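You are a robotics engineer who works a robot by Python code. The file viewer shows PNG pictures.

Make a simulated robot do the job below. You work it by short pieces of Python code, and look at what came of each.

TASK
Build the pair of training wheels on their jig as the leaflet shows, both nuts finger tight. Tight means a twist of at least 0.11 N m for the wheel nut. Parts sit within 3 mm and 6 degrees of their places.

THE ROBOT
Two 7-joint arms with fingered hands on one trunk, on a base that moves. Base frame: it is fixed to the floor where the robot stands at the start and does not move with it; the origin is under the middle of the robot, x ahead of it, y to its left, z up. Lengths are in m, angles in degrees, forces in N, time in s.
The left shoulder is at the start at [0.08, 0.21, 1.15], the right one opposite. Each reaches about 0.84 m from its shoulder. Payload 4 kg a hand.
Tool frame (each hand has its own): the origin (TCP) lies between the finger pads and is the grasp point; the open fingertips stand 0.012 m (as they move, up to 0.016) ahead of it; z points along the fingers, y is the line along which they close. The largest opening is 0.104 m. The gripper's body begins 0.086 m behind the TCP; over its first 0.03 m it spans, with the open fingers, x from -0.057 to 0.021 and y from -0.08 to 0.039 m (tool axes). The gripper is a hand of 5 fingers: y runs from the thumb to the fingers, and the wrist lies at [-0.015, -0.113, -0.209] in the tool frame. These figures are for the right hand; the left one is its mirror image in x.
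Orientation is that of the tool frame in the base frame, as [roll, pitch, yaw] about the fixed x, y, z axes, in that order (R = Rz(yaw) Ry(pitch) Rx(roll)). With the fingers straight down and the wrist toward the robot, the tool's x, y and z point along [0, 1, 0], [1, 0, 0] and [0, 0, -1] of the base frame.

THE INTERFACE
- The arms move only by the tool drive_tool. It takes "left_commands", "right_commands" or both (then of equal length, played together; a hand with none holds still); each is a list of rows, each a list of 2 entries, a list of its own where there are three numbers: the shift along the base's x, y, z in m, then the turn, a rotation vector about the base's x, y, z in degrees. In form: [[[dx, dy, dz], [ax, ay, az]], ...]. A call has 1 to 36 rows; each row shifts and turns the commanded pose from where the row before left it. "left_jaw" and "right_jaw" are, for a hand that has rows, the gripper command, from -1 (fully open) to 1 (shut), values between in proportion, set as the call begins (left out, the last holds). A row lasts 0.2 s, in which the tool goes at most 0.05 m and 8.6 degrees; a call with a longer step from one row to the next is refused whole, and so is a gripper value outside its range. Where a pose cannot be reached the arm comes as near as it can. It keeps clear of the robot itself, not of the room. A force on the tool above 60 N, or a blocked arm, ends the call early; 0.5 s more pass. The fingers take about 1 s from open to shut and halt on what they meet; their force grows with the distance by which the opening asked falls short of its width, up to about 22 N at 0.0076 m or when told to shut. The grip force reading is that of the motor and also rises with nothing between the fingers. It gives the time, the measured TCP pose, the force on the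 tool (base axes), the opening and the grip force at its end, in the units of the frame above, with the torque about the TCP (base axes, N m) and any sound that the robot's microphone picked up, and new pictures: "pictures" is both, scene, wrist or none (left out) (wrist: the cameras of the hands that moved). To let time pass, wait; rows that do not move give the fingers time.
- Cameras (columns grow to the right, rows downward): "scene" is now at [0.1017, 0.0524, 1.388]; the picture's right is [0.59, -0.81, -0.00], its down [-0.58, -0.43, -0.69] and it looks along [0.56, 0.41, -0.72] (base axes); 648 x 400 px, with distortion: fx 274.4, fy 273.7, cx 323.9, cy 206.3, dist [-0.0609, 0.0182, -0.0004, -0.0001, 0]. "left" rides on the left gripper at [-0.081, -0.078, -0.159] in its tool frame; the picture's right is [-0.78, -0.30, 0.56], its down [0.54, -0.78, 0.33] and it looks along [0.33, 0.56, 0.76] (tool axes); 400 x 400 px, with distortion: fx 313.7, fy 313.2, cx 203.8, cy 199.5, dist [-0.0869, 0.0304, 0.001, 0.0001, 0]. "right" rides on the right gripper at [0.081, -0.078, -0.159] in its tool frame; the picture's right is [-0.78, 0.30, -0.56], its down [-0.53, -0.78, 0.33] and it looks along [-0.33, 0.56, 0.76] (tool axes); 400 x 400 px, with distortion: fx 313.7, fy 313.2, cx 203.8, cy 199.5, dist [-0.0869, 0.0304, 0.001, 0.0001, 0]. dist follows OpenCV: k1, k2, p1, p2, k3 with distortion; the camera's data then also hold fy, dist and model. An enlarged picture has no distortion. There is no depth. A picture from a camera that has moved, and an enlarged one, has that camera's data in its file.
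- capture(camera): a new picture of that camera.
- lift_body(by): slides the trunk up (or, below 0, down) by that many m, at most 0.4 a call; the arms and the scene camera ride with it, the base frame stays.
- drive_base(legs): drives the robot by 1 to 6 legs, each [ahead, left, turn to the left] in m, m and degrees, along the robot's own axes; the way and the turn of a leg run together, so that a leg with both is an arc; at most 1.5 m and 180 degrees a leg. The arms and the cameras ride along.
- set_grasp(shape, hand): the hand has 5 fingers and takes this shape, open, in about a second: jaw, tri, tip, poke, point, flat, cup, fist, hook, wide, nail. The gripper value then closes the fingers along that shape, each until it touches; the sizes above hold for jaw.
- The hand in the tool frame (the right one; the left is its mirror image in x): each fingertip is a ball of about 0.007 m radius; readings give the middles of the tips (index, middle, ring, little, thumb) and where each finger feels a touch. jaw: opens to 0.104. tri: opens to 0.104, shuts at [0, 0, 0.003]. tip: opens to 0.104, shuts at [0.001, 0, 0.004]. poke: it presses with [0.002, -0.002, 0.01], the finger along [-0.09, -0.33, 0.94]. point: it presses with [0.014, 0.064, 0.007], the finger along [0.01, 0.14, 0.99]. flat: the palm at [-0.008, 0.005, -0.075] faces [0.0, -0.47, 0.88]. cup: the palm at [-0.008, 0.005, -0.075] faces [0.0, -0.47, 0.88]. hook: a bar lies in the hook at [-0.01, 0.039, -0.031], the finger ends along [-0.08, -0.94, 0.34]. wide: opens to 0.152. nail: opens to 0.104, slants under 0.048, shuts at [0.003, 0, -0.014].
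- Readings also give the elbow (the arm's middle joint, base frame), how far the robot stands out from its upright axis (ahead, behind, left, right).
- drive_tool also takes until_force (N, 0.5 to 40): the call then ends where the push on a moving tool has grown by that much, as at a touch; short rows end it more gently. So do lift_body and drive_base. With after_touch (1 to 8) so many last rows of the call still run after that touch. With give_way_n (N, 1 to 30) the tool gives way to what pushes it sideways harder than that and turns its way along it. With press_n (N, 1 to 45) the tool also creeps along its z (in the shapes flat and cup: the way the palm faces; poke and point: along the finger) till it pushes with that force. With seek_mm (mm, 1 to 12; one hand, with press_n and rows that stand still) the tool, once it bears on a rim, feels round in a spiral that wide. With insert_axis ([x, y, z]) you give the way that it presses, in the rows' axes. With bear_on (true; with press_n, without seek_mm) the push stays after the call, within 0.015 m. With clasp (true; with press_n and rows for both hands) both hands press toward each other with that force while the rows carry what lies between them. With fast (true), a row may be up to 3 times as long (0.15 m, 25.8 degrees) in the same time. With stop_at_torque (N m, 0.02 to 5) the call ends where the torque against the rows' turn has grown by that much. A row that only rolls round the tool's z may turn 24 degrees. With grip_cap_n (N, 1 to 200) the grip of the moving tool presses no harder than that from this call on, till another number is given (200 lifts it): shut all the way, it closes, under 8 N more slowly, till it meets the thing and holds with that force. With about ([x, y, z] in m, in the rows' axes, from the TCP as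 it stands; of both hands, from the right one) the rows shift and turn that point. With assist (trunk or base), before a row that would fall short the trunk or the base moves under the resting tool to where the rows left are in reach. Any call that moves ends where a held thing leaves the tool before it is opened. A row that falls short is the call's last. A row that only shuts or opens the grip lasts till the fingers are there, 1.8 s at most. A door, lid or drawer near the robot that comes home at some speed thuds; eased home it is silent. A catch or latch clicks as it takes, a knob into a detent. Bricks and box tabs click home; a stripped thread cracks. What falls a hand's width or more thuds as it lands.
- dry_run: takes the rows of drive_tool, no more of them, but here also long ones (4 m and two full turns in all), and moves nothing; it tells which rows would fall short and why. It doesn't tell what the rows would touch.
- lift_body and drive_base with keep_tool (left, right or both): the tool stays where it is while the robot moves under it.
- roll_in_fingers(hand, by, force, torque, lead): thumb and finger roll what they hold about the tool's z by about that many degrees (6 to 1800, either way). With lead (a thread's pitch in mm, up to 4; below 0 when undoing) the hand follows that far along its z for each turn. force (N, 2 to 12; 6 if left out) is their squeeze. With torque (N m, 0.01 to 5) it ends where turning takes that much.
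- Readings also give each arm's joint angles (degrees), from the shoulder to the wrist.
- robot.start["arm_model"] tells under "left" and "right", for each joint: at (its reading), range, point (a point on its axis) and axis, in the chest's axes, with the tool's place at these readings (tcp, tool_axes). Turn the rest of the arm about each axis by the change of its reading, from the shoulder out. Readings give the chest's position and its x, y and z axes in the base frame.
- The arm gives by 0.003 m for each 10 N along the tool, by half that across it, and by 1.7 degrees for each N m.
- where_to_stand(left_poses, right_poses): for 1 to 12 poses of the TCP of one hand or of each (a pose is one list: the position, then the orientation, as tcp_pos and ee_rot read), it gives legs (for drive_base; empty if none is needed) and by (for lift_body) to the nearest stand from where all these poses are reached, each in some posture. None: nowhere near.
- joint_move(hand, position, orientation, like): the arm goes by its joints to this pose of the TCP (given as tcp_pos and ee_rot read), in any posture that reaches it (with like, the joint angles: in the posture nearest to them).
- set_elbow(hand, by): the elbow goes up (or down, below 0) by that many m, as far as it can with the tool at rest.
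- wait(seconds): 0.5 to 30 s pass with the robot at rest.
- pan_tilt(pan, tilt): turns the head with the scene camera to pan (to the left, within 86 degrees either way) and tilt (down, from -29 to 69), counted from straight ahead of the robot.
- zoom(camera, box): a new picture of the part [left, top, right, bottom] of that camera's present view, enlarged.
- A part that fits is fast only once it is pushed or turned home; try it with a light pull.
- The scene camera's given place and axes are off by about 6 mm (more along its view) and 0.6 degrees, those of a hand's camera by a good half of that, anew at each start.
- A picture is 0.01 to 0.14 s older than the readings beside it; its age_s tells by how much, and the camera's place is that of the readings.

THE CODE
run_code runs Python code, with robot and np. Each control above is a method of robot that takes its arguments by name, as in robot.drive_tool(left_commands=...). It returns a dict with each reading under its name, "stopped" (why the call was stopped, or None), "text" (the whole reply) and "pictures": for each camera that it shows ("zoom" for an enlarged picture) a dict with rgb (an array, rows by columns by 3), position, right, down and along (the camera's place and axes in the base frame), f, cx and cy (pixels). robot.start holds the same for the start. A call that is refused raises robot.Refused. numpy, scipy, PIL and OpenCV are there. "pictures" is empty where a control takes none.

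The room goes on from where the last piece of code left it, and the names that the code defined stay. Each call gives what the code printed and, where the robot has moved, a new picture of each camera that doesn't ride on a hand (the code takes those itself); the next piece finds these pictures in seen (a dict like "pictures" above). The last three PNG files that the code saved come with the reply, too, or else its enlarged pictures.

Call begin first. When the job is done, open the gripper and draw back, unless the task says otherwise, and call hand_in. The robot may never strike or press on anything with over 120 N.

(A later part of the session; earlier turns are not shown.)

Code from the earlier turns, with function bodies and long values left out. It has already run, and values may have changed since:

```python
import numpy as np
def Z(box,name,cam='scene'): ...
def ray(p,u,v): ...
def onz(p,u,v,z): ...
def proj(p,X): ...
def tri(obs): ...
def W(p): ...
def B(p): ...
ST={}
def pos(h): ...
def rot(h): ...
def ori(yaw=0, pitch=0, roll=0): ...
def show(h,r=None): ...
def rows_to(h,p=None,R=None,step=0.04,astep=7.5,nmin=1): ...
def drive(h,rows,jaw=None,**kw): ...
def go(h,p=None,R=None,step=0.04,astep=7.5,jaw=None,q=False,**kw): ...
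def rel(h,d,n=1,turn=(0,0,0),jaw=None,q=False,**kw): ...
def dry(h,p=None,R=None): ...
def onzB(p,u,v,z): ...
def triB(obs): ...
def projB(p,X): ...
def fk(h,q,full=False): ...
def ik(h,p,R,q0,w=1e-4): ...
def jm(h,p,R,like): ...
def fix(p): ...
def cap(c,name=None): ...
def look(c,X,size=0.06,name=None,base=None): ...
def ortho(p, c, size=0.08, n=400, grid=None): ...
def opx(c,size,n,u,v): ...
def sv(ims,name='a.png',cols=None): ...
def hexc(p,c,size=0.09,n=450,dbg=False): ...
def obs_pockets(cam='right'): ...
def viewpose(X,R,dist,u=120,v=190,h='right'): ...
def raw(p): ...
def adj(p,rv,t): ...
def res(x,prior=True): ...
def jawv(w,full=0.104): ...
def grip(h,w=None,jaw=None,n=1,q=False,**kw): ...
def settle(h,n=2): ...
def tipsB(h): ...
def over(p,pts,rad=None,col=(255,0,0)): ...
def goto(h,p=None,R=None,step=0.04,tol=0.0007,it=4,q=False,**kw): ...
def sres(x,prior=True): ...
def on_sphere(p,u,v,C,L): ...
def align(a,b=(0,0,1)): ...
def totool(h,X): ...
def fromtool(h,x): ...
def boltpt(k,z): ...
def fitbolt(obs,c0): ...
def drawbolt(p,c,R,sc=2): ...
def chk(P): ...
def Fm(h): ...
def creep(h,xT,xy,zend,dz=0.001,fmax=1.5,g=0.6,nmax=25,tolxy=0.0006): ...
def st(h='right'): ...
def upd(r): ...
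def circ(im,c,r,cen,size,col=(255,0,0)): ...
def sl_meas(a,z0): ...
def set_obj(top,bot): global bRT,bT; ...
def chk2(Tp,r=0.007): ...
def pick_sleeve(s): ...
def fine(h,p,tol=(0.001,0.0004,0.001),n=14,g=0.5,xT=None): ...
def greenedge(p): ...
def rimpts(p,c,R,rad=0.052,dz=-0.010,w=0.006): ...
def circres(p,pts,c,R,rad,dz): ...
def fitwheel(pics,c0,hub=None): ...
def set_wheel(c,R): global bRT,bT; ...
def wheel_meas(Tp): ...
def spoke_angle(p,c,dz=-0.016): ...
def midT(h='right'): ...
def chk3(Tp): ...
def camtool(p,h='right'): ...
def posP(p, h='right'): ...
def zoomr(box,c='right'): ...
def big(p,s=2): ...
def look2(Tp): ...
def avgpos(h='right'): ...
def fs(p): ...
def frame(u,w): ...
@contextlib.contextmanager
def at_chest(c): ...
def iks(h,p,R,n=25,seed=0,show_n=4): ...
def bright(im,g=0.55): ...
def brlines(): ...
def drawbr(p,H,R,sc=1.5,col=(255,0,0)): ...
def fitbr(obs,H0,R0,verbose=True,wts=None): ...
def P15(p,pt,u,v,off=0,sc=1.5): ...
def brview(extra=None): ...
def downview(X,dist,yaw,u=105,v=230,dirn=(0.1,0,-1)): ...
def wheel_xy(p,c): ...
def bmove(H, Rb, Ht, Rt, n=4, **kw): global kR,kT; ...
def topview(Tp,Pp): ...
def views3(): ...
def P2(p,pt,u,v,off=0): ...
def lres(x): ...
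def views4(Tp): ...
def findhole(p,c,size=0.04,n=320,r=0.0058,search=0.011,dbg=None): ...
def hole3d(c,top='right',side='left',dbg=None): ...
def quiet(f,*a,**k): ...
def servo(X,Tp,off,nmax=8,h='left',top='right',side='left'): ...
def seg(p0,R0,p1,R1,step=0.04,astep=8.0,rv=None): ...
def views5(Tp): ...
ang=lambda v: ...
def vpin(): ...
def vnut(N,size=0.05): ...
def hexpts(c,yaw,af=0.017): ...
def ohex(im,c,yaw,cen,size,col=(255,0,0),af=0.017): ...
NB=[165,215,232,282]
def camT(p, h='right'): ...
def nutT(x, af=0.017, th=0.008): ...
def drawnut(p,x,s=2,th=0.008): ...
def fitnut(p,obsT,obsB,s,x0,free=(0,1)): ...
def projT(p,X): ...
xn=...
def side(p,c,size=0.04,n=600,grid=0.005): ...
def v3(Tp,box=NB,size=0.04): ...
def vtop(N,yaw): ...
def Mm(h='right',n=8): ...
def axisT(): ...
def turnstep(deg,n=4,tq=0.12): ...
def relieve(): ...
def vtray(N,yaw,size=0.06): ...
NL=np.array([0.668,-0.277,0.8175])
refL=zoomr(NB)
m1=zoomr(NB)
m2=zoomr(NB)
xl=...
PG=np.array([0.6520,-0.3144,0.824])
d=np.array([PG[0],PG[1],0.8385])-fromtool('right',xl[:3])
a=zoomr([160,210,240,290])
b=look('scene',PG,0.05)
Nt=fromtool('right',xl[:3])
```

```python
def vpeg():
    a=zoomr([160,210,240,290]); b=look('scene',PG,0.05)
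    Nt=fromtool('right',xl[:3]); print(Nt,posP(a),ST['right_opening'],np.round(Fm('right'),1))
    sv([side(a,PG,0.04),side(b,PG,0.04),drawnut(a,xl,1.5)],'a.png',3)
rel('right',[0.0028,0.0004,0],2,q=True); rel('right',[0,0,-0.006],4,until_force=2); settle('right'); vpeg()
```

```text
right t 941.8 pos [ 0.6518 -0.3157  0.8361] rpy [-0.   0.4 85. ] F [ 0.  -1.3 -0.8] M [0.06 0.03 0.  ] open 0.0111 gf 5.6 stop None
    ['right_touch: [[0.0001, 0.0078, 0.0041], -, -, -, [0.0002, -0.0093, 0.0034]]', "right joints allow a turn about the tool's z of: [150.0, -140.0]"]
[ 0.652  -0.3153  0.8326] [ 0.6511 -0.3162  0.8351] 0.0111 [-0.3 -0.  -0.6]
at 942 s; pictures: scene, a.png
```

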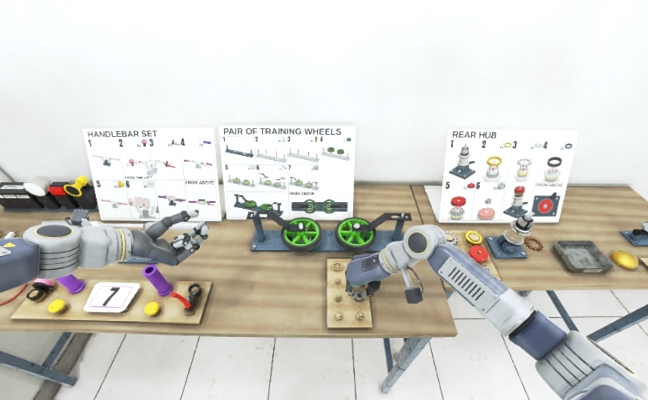

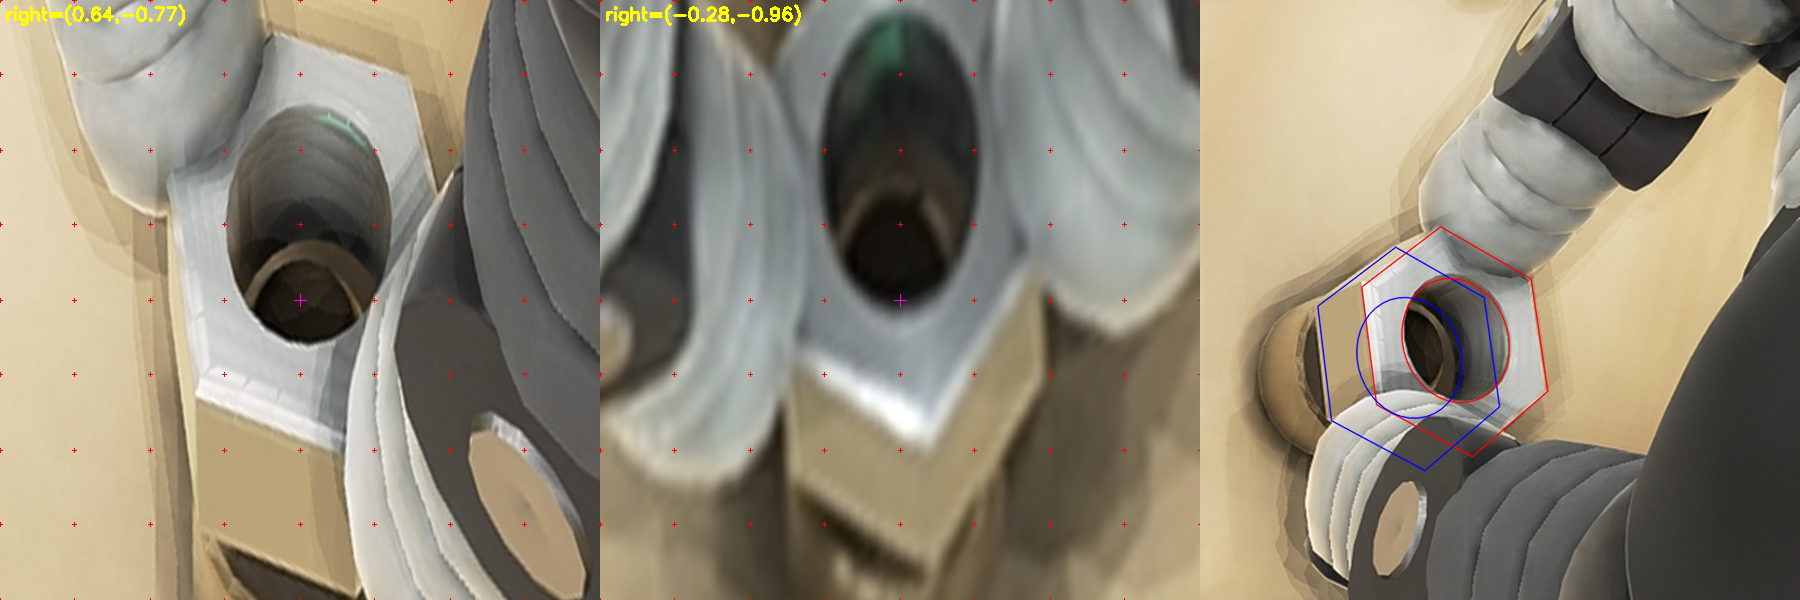

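```python
rel('right',[0,0.0003,-0.0062],8,until_force=2.5); settle('right'); vpeg(); 
grip('right',0.026,n=2); settle('right'); p0=avgpos('right'); print(p0)
rel('right',[0,0,0.8275-p0[2]],2,until_force=3); settle('right')
NR2=np.array([0.6520,-0.3144,0.827]); a=look('right',NR2,0.08); b=look('scene',NR2,0.06); print(posP(a),pos('right'))
t=tipsB('right'); print((t[0]+t[4])/2)
sv([ohex(ortho(a,NR2,0.06,600,0.005),NR2,85,NR2,0.06),ohex(ortho(b,NR2,0.06,600,0.005),NR2,85,NR2,0.06)],'b.png')
```

```text
right t 944.2 pos [ 0.6533 -0.3151  0.8301] rpy [-0.   0.4 85.1] F [-0.2 -0.   0.8] M [0.02 0.04 0.06] open 0.0111 gf 5.0 stop None
    ['right_touch: [[-0.0001, 0.0081, 0.0043], -, -, -, [-0.0005, -0.0087, 0.0042]]', "right joints allow a turn about the tool's z of: [150.0, -140.0]"]
[ 0.6535 -0.3145  0.8266] [ 0.6519 -0.3165  0.8301] 0.0111 [-0.4  0.1  0.5]
right t 946.4 pos [ 0.6533 -0.3152  0.83  ] rpy [-0.   0.4 85.1] F [ 0.  -0.1 -0.1] M [ 0.03 -0.    0.01] open 0.0284 gf 0.1 stop None
    ['left_mean force: [0.23, 0.0, -0.21]', 'right_mean force: [-0.32, -0.05, 0.19]', "right joints allow a turn about the tool's z of: [150.0, -140.0]"]
   tips [[-0.0002, 0.021, 0.0037], [-0.008, -0.0047, -0.0488], [-0.0252, -0.0067, -0.0556], [-0.0363, -0.0085, -0.0619], [0.0009, -0.0208, 0.0029]]
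[ 0.6526 -0.3159  0.83  ]
right t 948.1 pos [ 0.6533 -0.3136  0.8257] rpy [ 0.   0.5 85.1] F [-0.4  0.4 -0.3] M [ 0.01 -0.    0.02] open 0.0284 gf 0.0 stop None
    ["right joints allow a turn about the tool's z of: [150.0, -140.0]"]
[ 0.6539 -0.3143  0.8273] [ 0.6533 -0.3136  0.8258]
[ 0.653  -0.3135  0.8225]
at 949 s; pictures: scene, a.png, b.png
```

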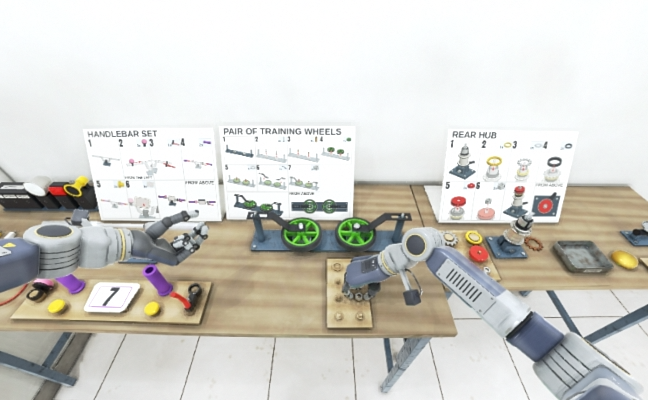

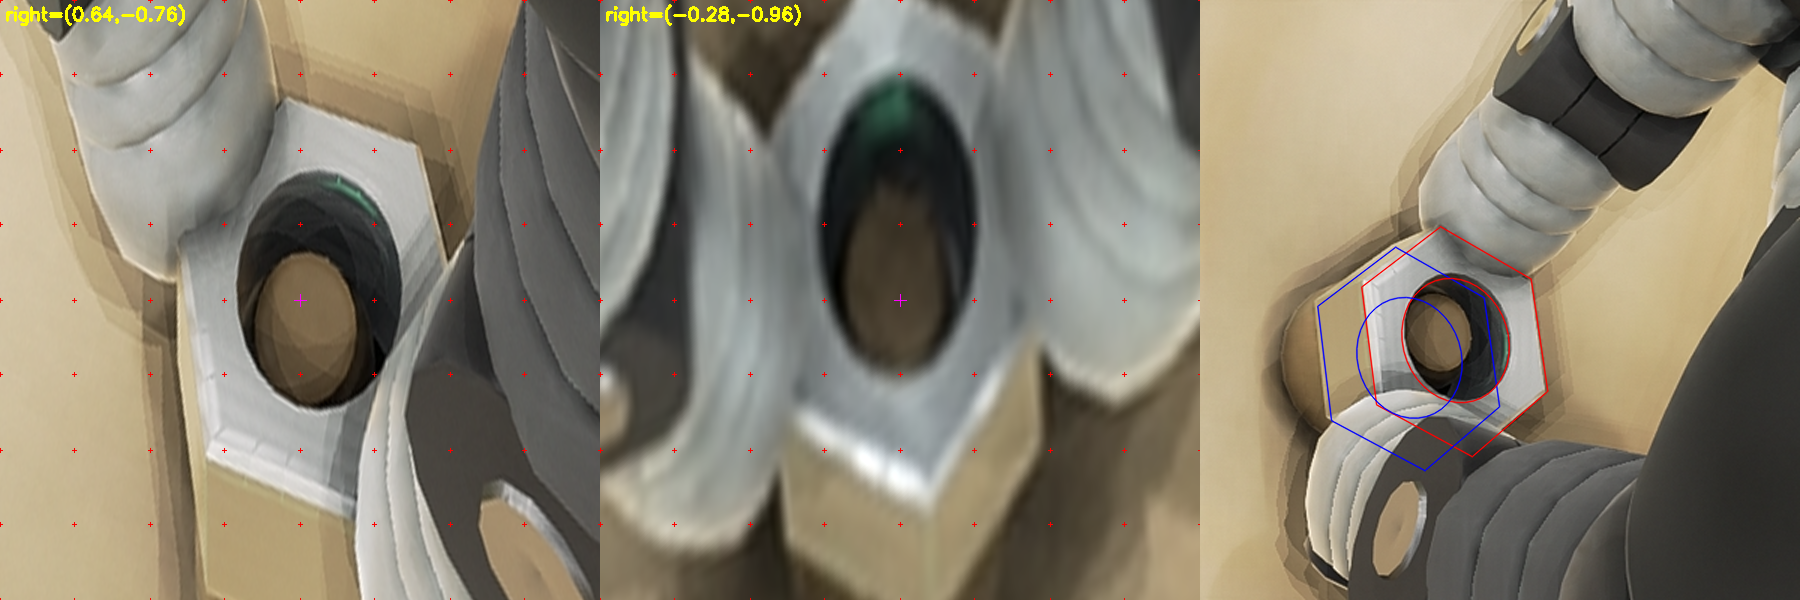

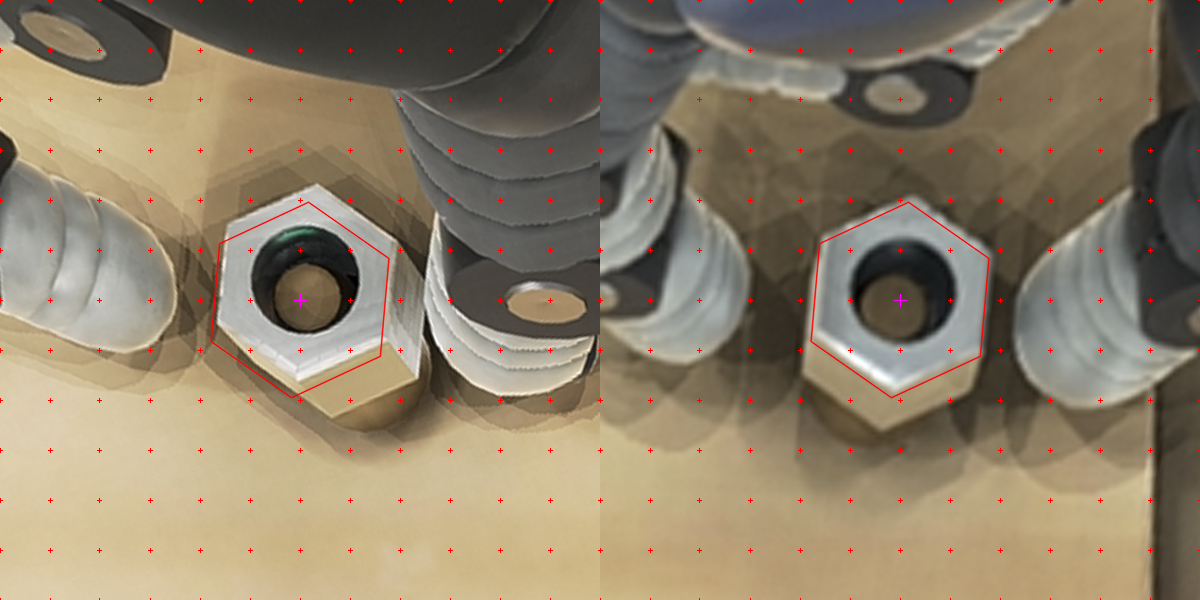

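```python
rel('right',[0,-0.0012,0],1,q=True); settle('right')
grip('right',jaw=1,n=3,grip_cap_n=6); settle('right'); r0=zoomr(NB)
rel('right',[0,0,0.016],8,until_force=3); rel('right',[0,0,0.02],2); settle('right'); r1=zoomr(NB)
sv([drawnut(r0,xn,2),drawnut(r1,xn,2)],'a.png')
```

```text
right t 951.5 pos [ 0.6527 -0.3155  0.8262] rpy [-0.   0.4 85.1] F [0.2 0.1 0.1] M [ 0.03  0.02 -0.02] open 0.0158 gf 6.1 stop None
    ['left_mean force: [0.1, 0.01, 0.2]', 'right_mean force: [-0.16, -0.14, 0.29]', 'right_touch: [[0.0008, 0.0093, 0.0032], -, -, -, [-0.0001, -0.0077, 0.0034]]', "right joints allow a turn about the tool's z of: [150.0, -140.0]"]
   tips [[0.0, 0.0142, 0.0033], [-0.0075, -0.0027, -0.0555], [-0.0257, -0.0064, -0.0636], [-0.0363, -0.0074, -0.0691], [-0.0002, -0.0126, 0.0028]]
right t 954.0 pos [ 0.6528 -0.3165  0.8439] rpy [-0.   0.4 85.1] F [0.4 0.4 1.4] M [ 0.   -0.04  0.  ] open 0.0158 gf 5.9 stop None
    ['right_touch: [[0.0011, 0.0084, 0.0026], -, -, -, [0.0, -0.008, 0.0022]]', "right joints allow a turn about the tool's z of: [150.0, -140.0]"]
right t 954.7 pos [ 0.6507 -0.3164  0.8636] rpy [-0.   0.4 85. ] F [ 0.3 -0.7  0.4] M [ 0.01 -0.04  0.02] open 0.0158 gf 5.6 stop None
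    ['right_touch: [[0.0004, 0.0093, 0.0033], -, -, -, [-0.0001, -0.0083, 0.0025]]', "right joints allow a turn about the tool's z of: [140.0, -140.0]"]
at 955 s; pictures: scene, a.png
```

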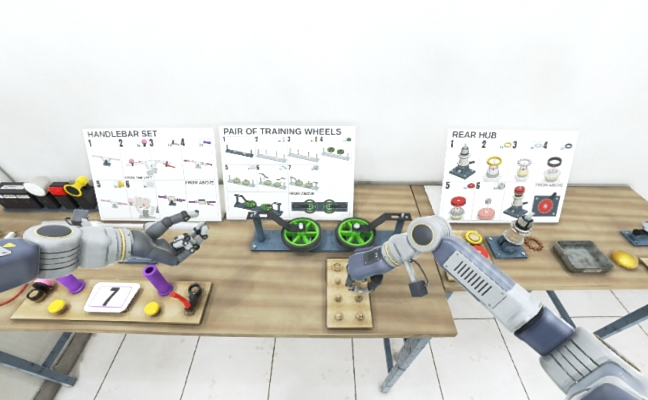

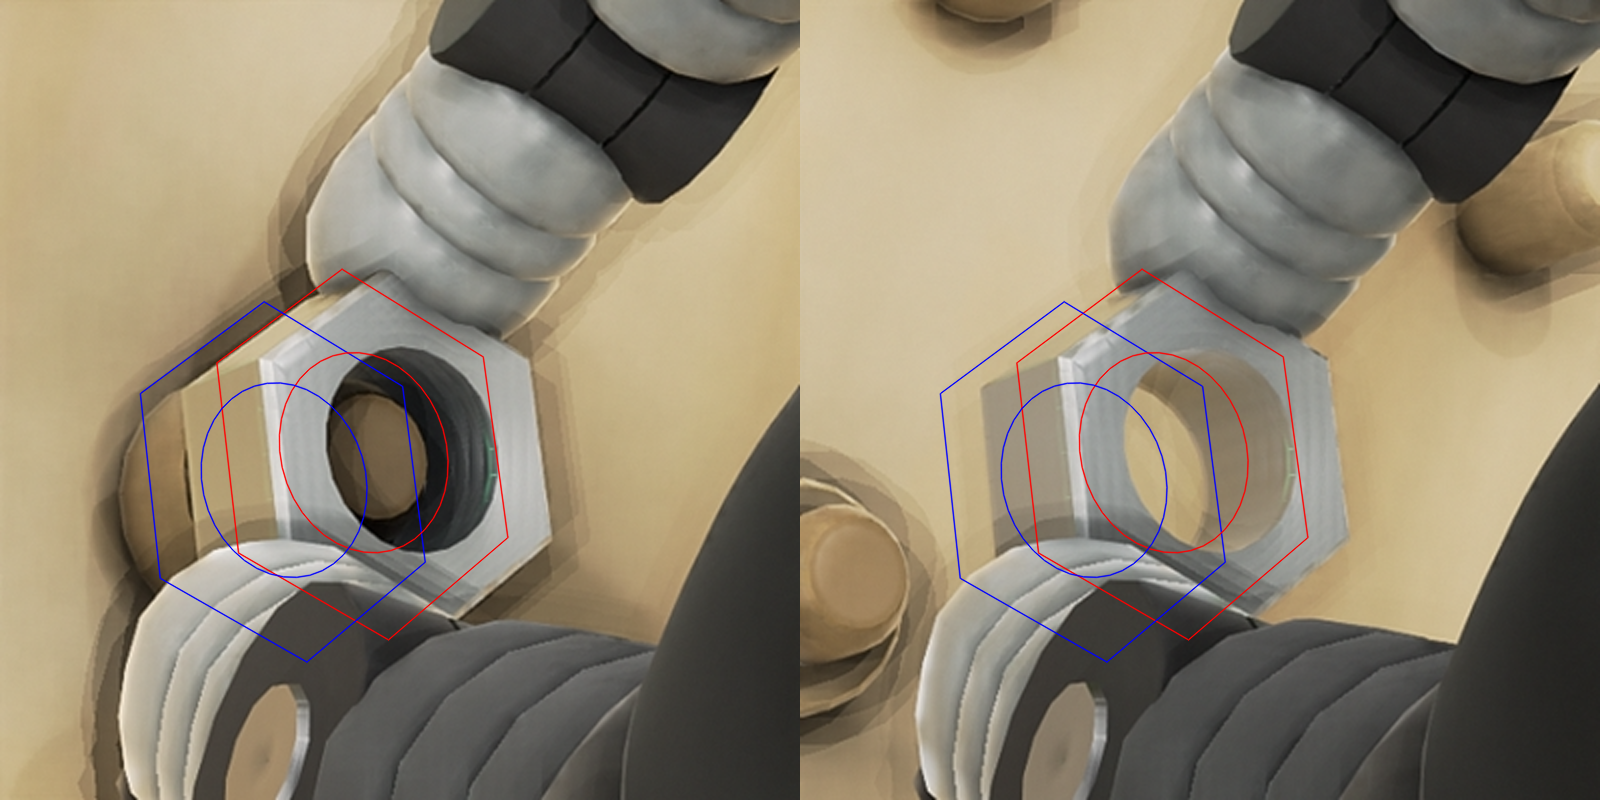

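```python
xnR=xn.copy()
xn=fitnut(r1,{0:(258,360),2:(527,357),3:(549,539),5:(275,548)},{0:(182,387)},2,np.array([0,0,-0.0008,0,0,0.]),free=(0,1,5)); print(xn)
TL=np.array([0.8495,-0.1597,0.8815])
go('right',[0.68,-0.29,0.935],ori(75),q=True); go('right',[0.80,-0.175,0.94],ori(50),q=True); settle('right')
t=np.array([TL[0],TL[1],0.910])-rot('right').apply(xn[:3]); go('right',t,ori(50),step=0.02); settle('right')
d=np.array([TL[0],TL[1],0.8965])-fromtool('right',xn[:3]); rel('right',d,5,until_force=3); settle('right')
print(ST['right_joint angles'],B(ST['right_elbow']))
a,b,c=v3(TL)
```

```text
[ 0.5 -3.1 -2.2  1.4 -1.2  0.2  3.3 -1.1 -0.8  2.8]
[-0.0007  0.0018 -0.0008  0.      0.      0.8472]
right t 959.4 pos [ 0.8472 -0.1613  0.9092] rpy [-0.3  0.1 50. ] F [-0.6  0.3  0.7] M [-0.02 -0.02 -0.02] open 0.0165 gf 6.3 stop None
    ['right_touch: [[0.0005, 0.0102, 0.0036], -, -, -, [0.0003, -0.007, 0.0021]]', "right joints allow a turn about the tool's z of: [90.0, -30.0]"]
right t 962.0 pos [ 0.8488 -0.1618  0.8965] rpy [-0.4  0.1 50.1] F [ 0.1 -1.  -0.3] M [-0.02 -0.    0.  ] open 0.0167 gf 6.3 stop None
    ['right_touch: [[0.0, 0.0101, 0.0035], -, -, -, [-0.0004, -0.0069, 0.0032]]', "right joints allow a turn about the tool's z of: [90.0, -30.0]"]
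[1.5, 66.1, -66.6, 42.9, 66.2, -51.0, -15.8] [ 0.5555 -0.455   1.1083]
pos [ 0.8488 -0.1618  0.8965] posP [ 0.8481 -0.1616  0.8953] nut top [ 0.8505 -0.1609  0.8973] F [-0.   0.1 -0.5]
at 963 s; pictures: scene, a.png, b.png
```

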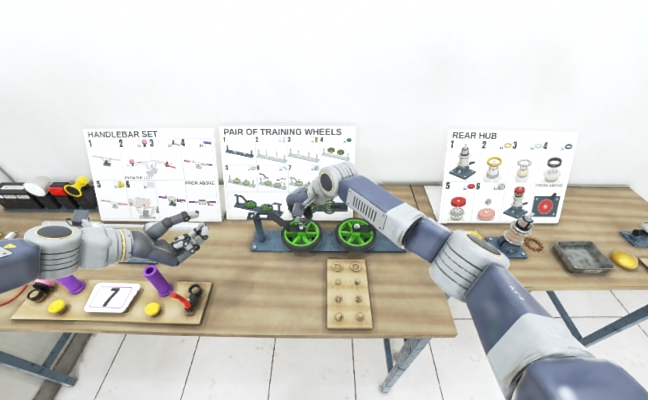

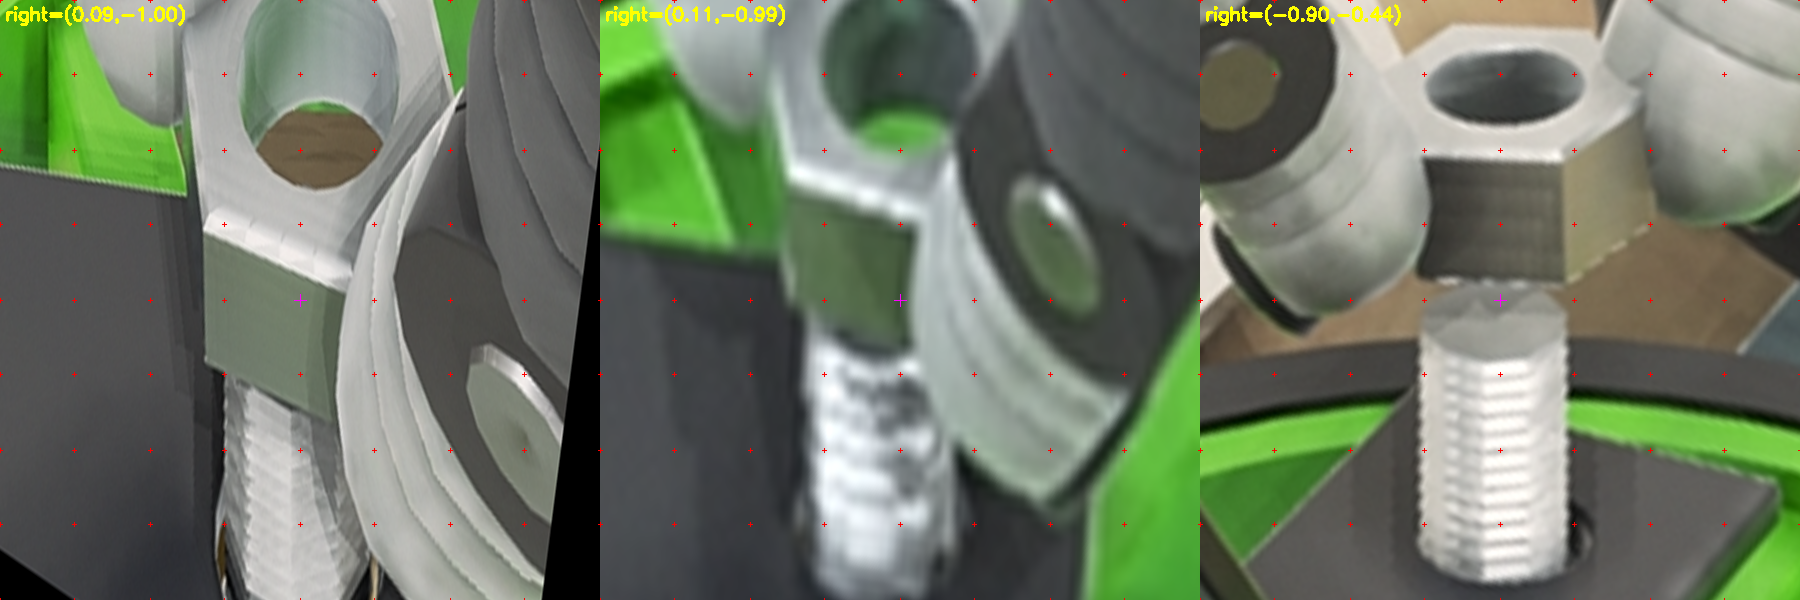

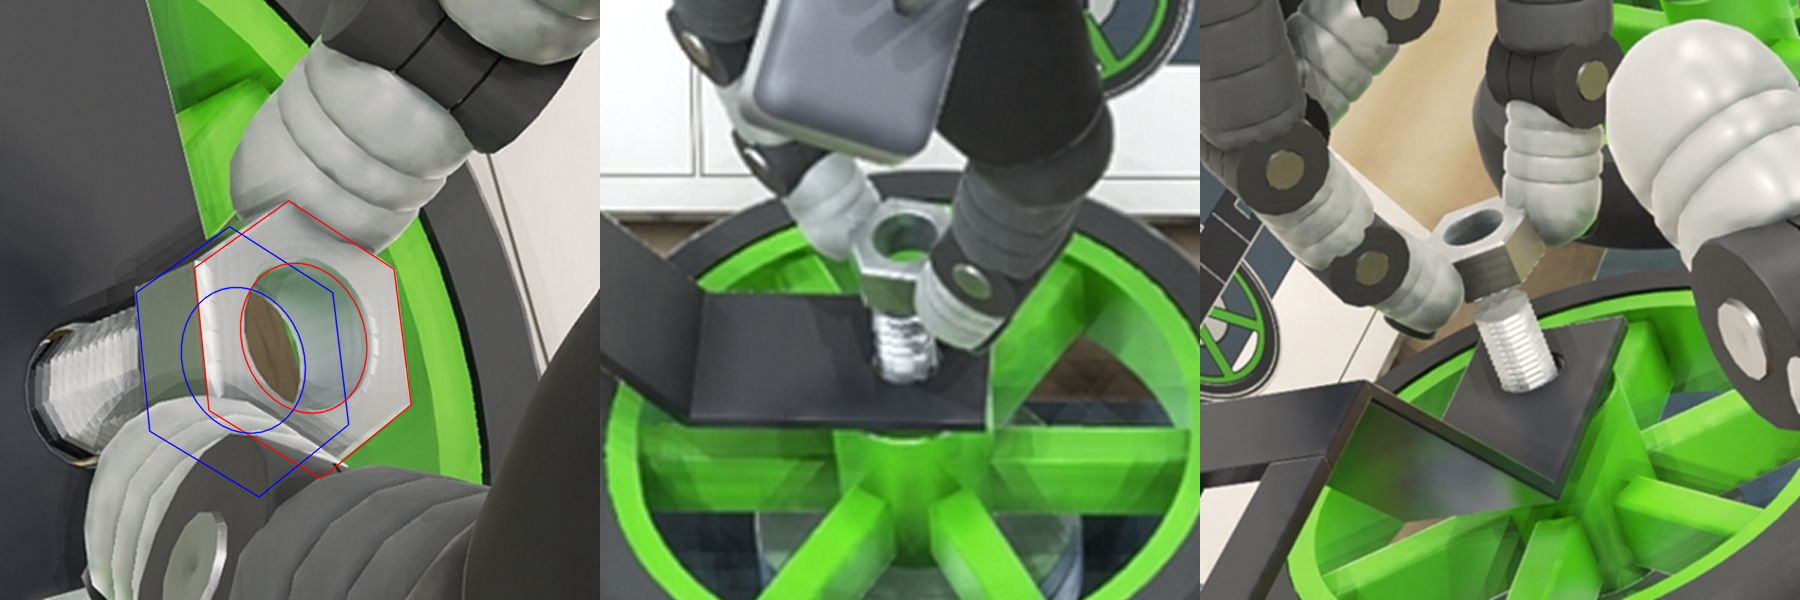

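```python
rel('right',[0.0003,0.0014,-0.005],4,until_force=2.5); settle('right'); a,b,c=v3(TL)
```

```text
right t 963.8 pos [ 0.8482 -0.1593  0.8913] rpy [-0.4  0.1 50.1] F [-0.3  0.1  0.3] M [ 0.02 -0.01 -0.02] open 0.0161 gf 5.7 stop None
    ['right_touch: [[0.0005, 0.0104, 0.0029], -, -, -, [0.0006, -0.0067, 0.0029]]', "right joints allow a turn about the tool's z of: [90.0, -30.0]"]
pos [ 0.8482 -0.1594  0.8914] posP [ 0.8485 -0.1604  0.8906] nut top [ 0.8499 -0.1585  0.8922] F [-0.4  0.1  0.3]
at 964 s; pictures: scene, a.png, b.png
```

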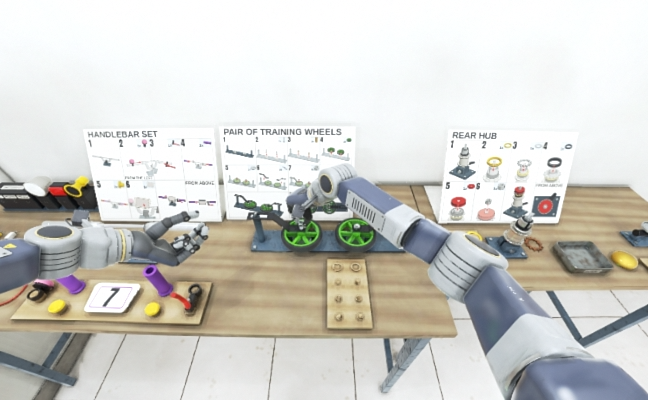

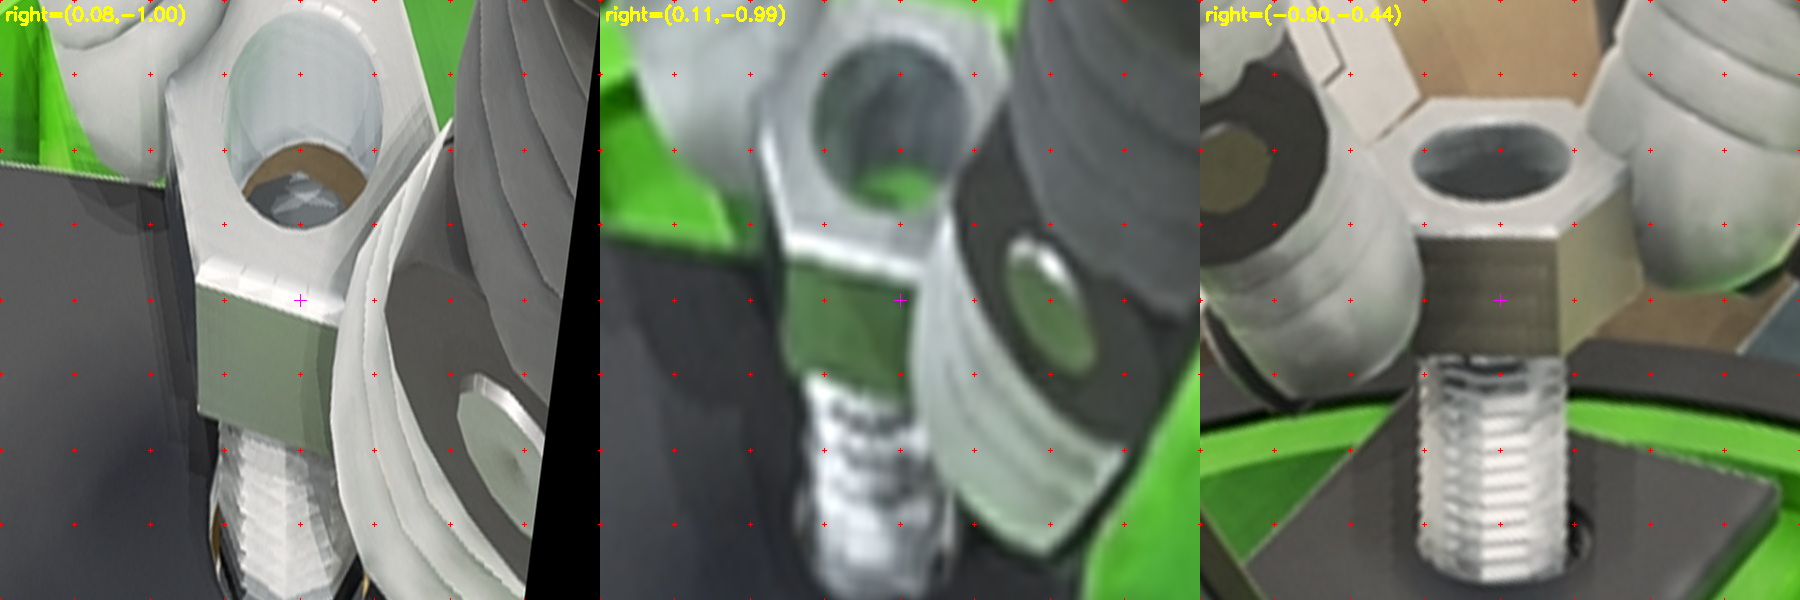

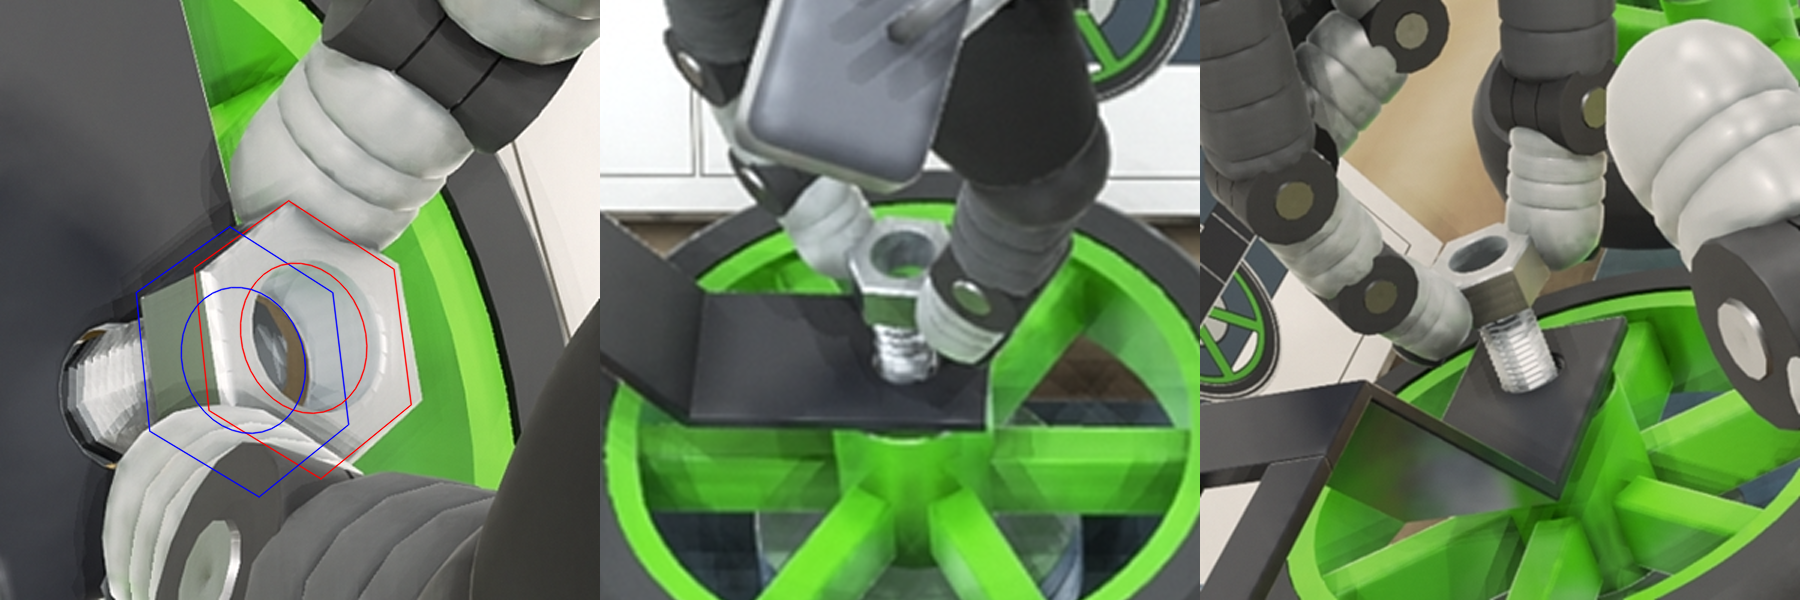

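```python
rel('right',[-0.0002,0.0005,0],1,q=True); settle('right')
rel('right',[0,0,-0.012],20,until_force=2.5); settle('right'); TLv=TL+[0,0,-0.006]; a,b,c=v3(TLv)
```

```text
right t 969.6 pos [ 0.8476 -0.16    0.8802] rpy [-0.4  0.  50.1] F [1.5 1.2 1.9] M [0.05 0.02 0.  ] open 0.0154 gf 6.3 stop None
    ['right_touch: [[-0.0004, 0.0095, 0.0037], -, -, -, [-0.0004, -0.007, 0.003]]', "right joints allow a turn about the tool's z of: [90.0, -30.0]"]
pos [ 0.8475 -0.1601  0.8801] posP [ 0.8477 -0.16    0.8816] nut top [ 0.8491 -0.1592  0.8809] F [0.8 0.5 1.9]
at 970 s; pictures: scene, a.png, b.png
```

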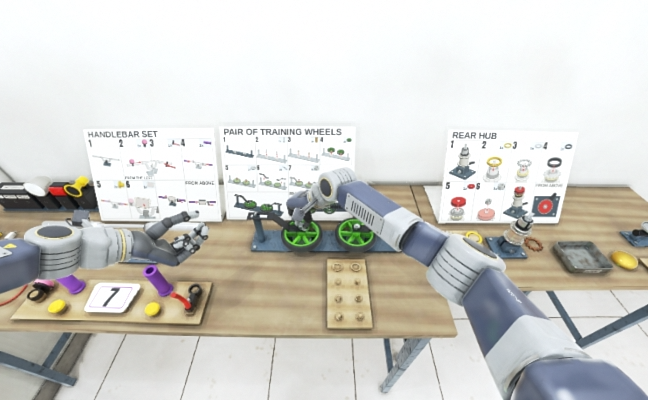

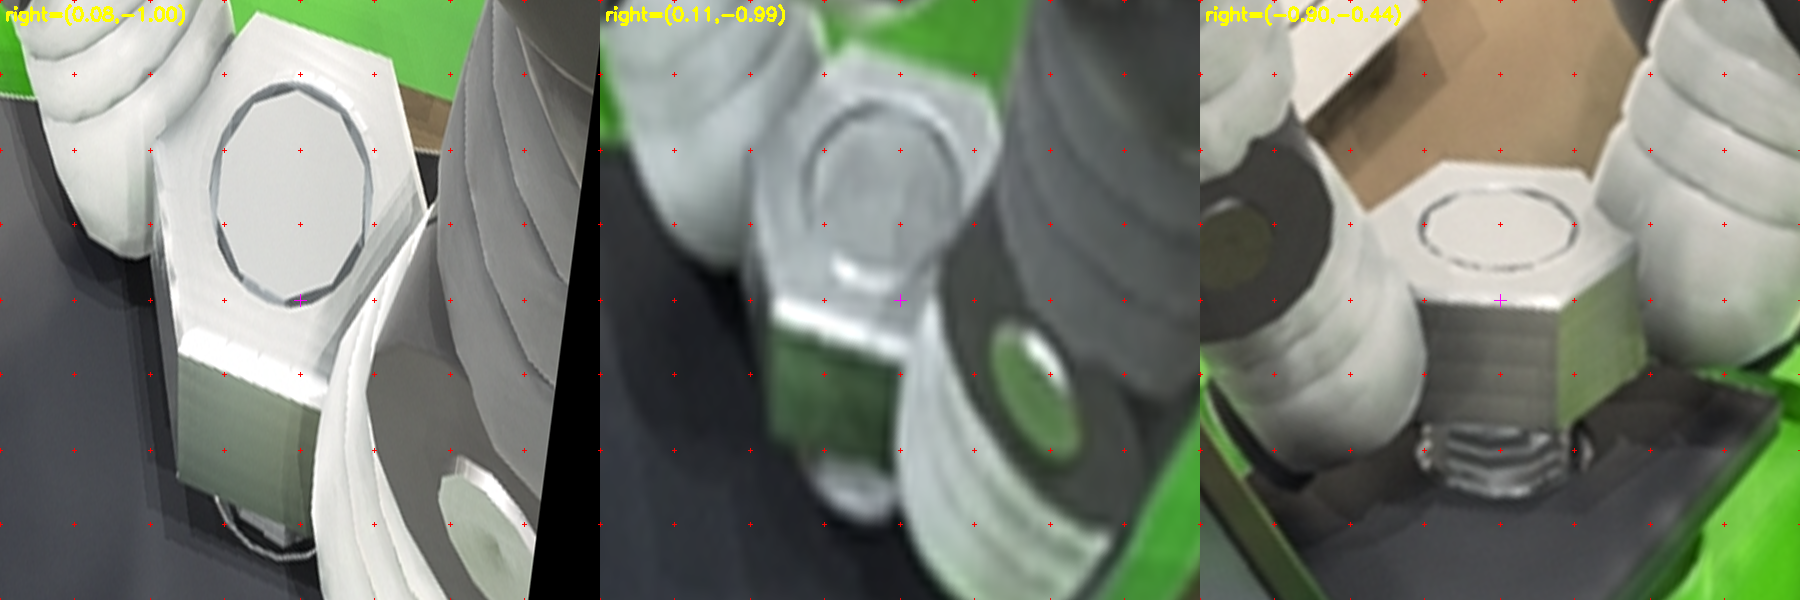

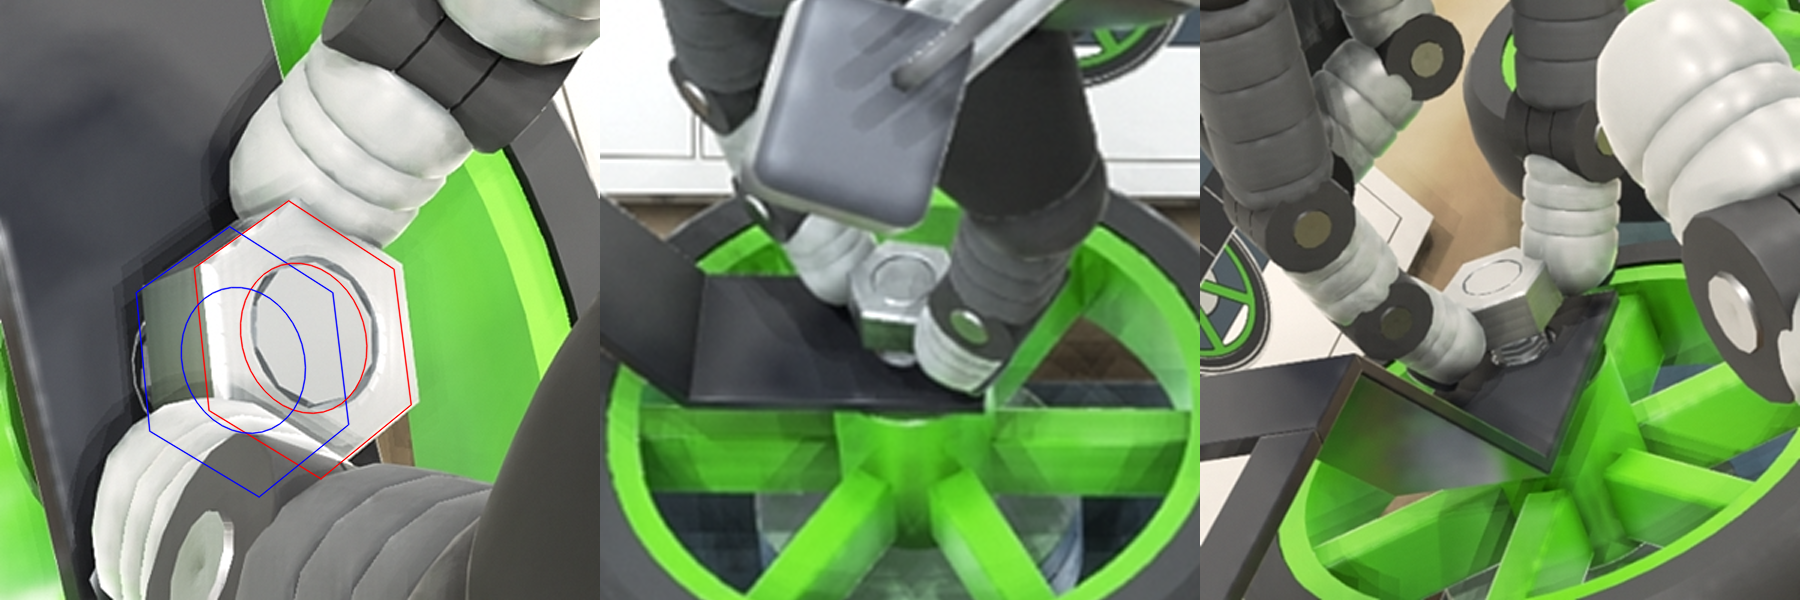

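```python
rel('right',[0.0008,0.0005,0.0004],1,q=True)
r=upd(robot.roll_in_fingers(hand='right',by=720,force=5,torque=0.1,lead=0.6)); show('right',r); print(ST['right_fingertips'])
settle('right'); a,b,c=v3(TLv)
```

```text
right t 1004.4 pos [ 0.8494 -0.1601  0.8787] rpy [-0.4  0.  50.1] F [0.3 0.9 2.4] M [ 0.08 -0.    0.  ] open 0.0208 gf 0.0 stop None
    ['right_touch: [[0.0099, 0.0174, 0.0126], -, -, -, -]', 'fingers rolled: 721.0', 'strokes: 17']
[[0.006, 0.0174, 0.0048], [-0.0078, -0.0029, -0.0507], [-0.0256, -0.0056, -0.0586], [-0.0377, -0.0071, -0.0651], [-0.0069, -0.0157, 0.0033]]
pos [ 0.849  -0.1598  0.8789] posP [ 0.8487 -0.1593  0.878 ] nut top [ 0.8507 -0.1589  0.8797] F [-0.3  0.3  1.8]
at 1005 s; pictures: scene, a.png, b.png
```

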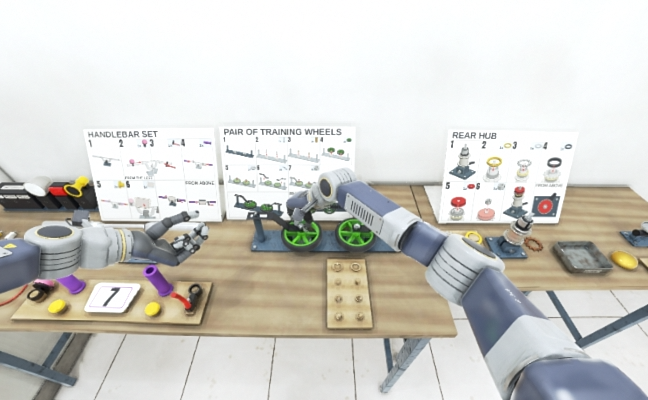

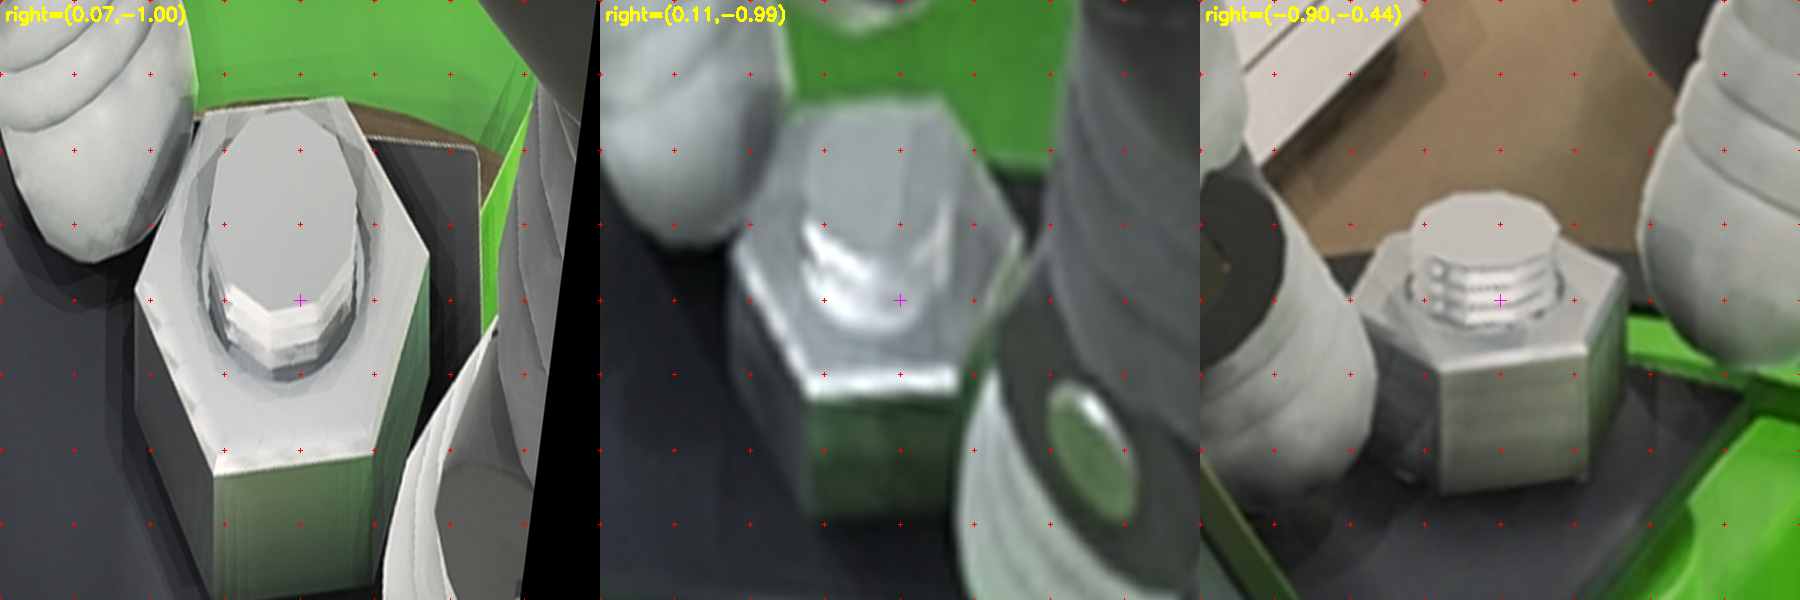

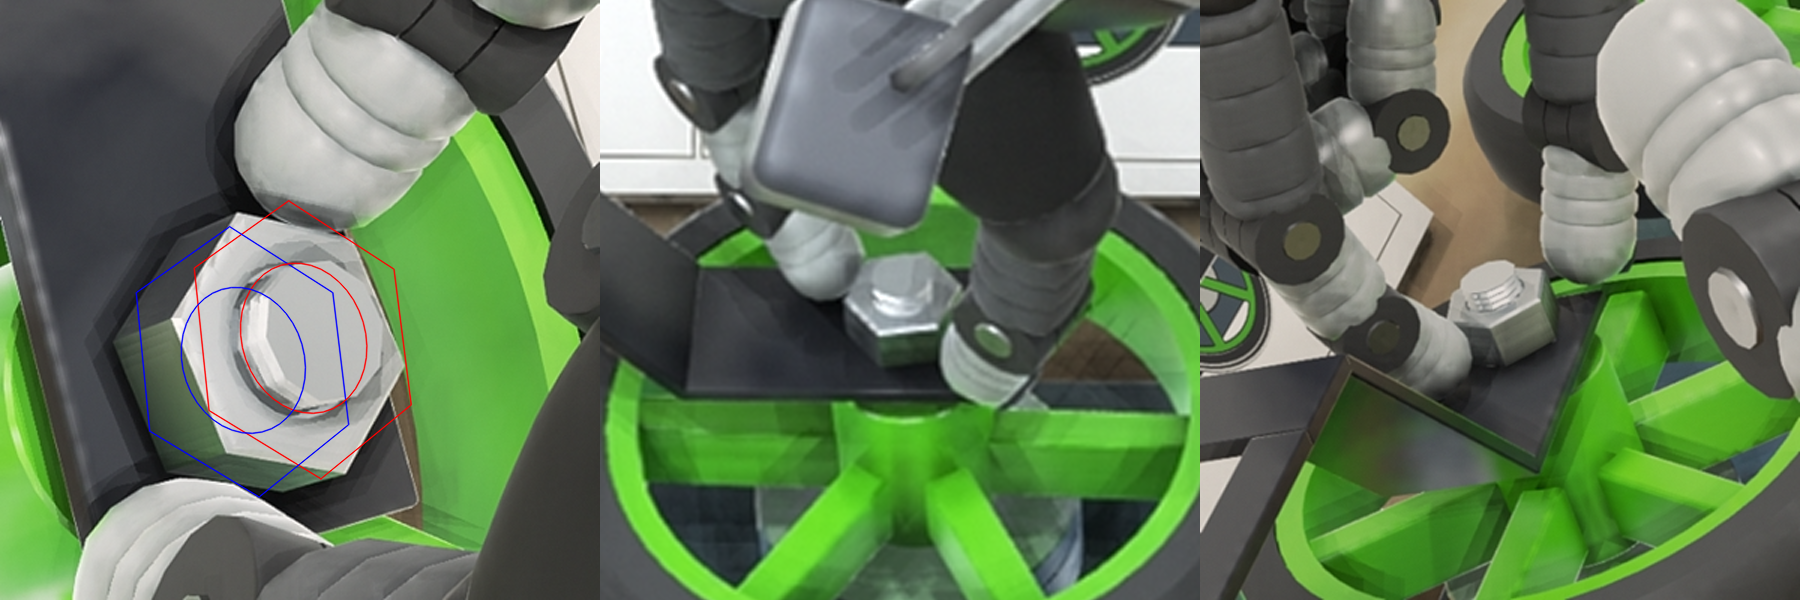

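```python
rel('right',[0,0,0.0008],1,q=True)
r=upd(robot.roll_in_fingers(hand='right',by=420,force=5,torque=0.1)); show('right',r); print(ST['right_fingertips'])
settle('right'); a,b,c=v3(TLv)
```

```text
right t 1029.9 pos [ 0.8491 -0.1593  0.8796] rpy [-0.4  0.2 50. ] F [ 0.1  0.3 -0.5] M [-0.   -0.01  0.  ] open 0.0211 gf 0.1 stop None
    ['left_mean force: [0.03, -0.04, 0.13]', 'right_mean force: [0.2, 0.72, 0.99]', 'fingers rolled: 422.0', 'strokes: 11']
[[0.0057, 0.0179, 0.0044], [-0.0088, -0.0022, -0.049], [-0.025, -0.0056, -0.0574], [-0.0365, -0.0071, -0.0633], [-0.0067, -0.017, 0.0026]]
pos [ 0.8491 -0.1593  0.8796] posP [ 0.8485 -0.1609  0.8798] nut top [ 0.8507 -0.1584  0.8804] F [-0.3  0.1 -0.4]
at 1030 s; pictures: scene, a.png, b.png
```

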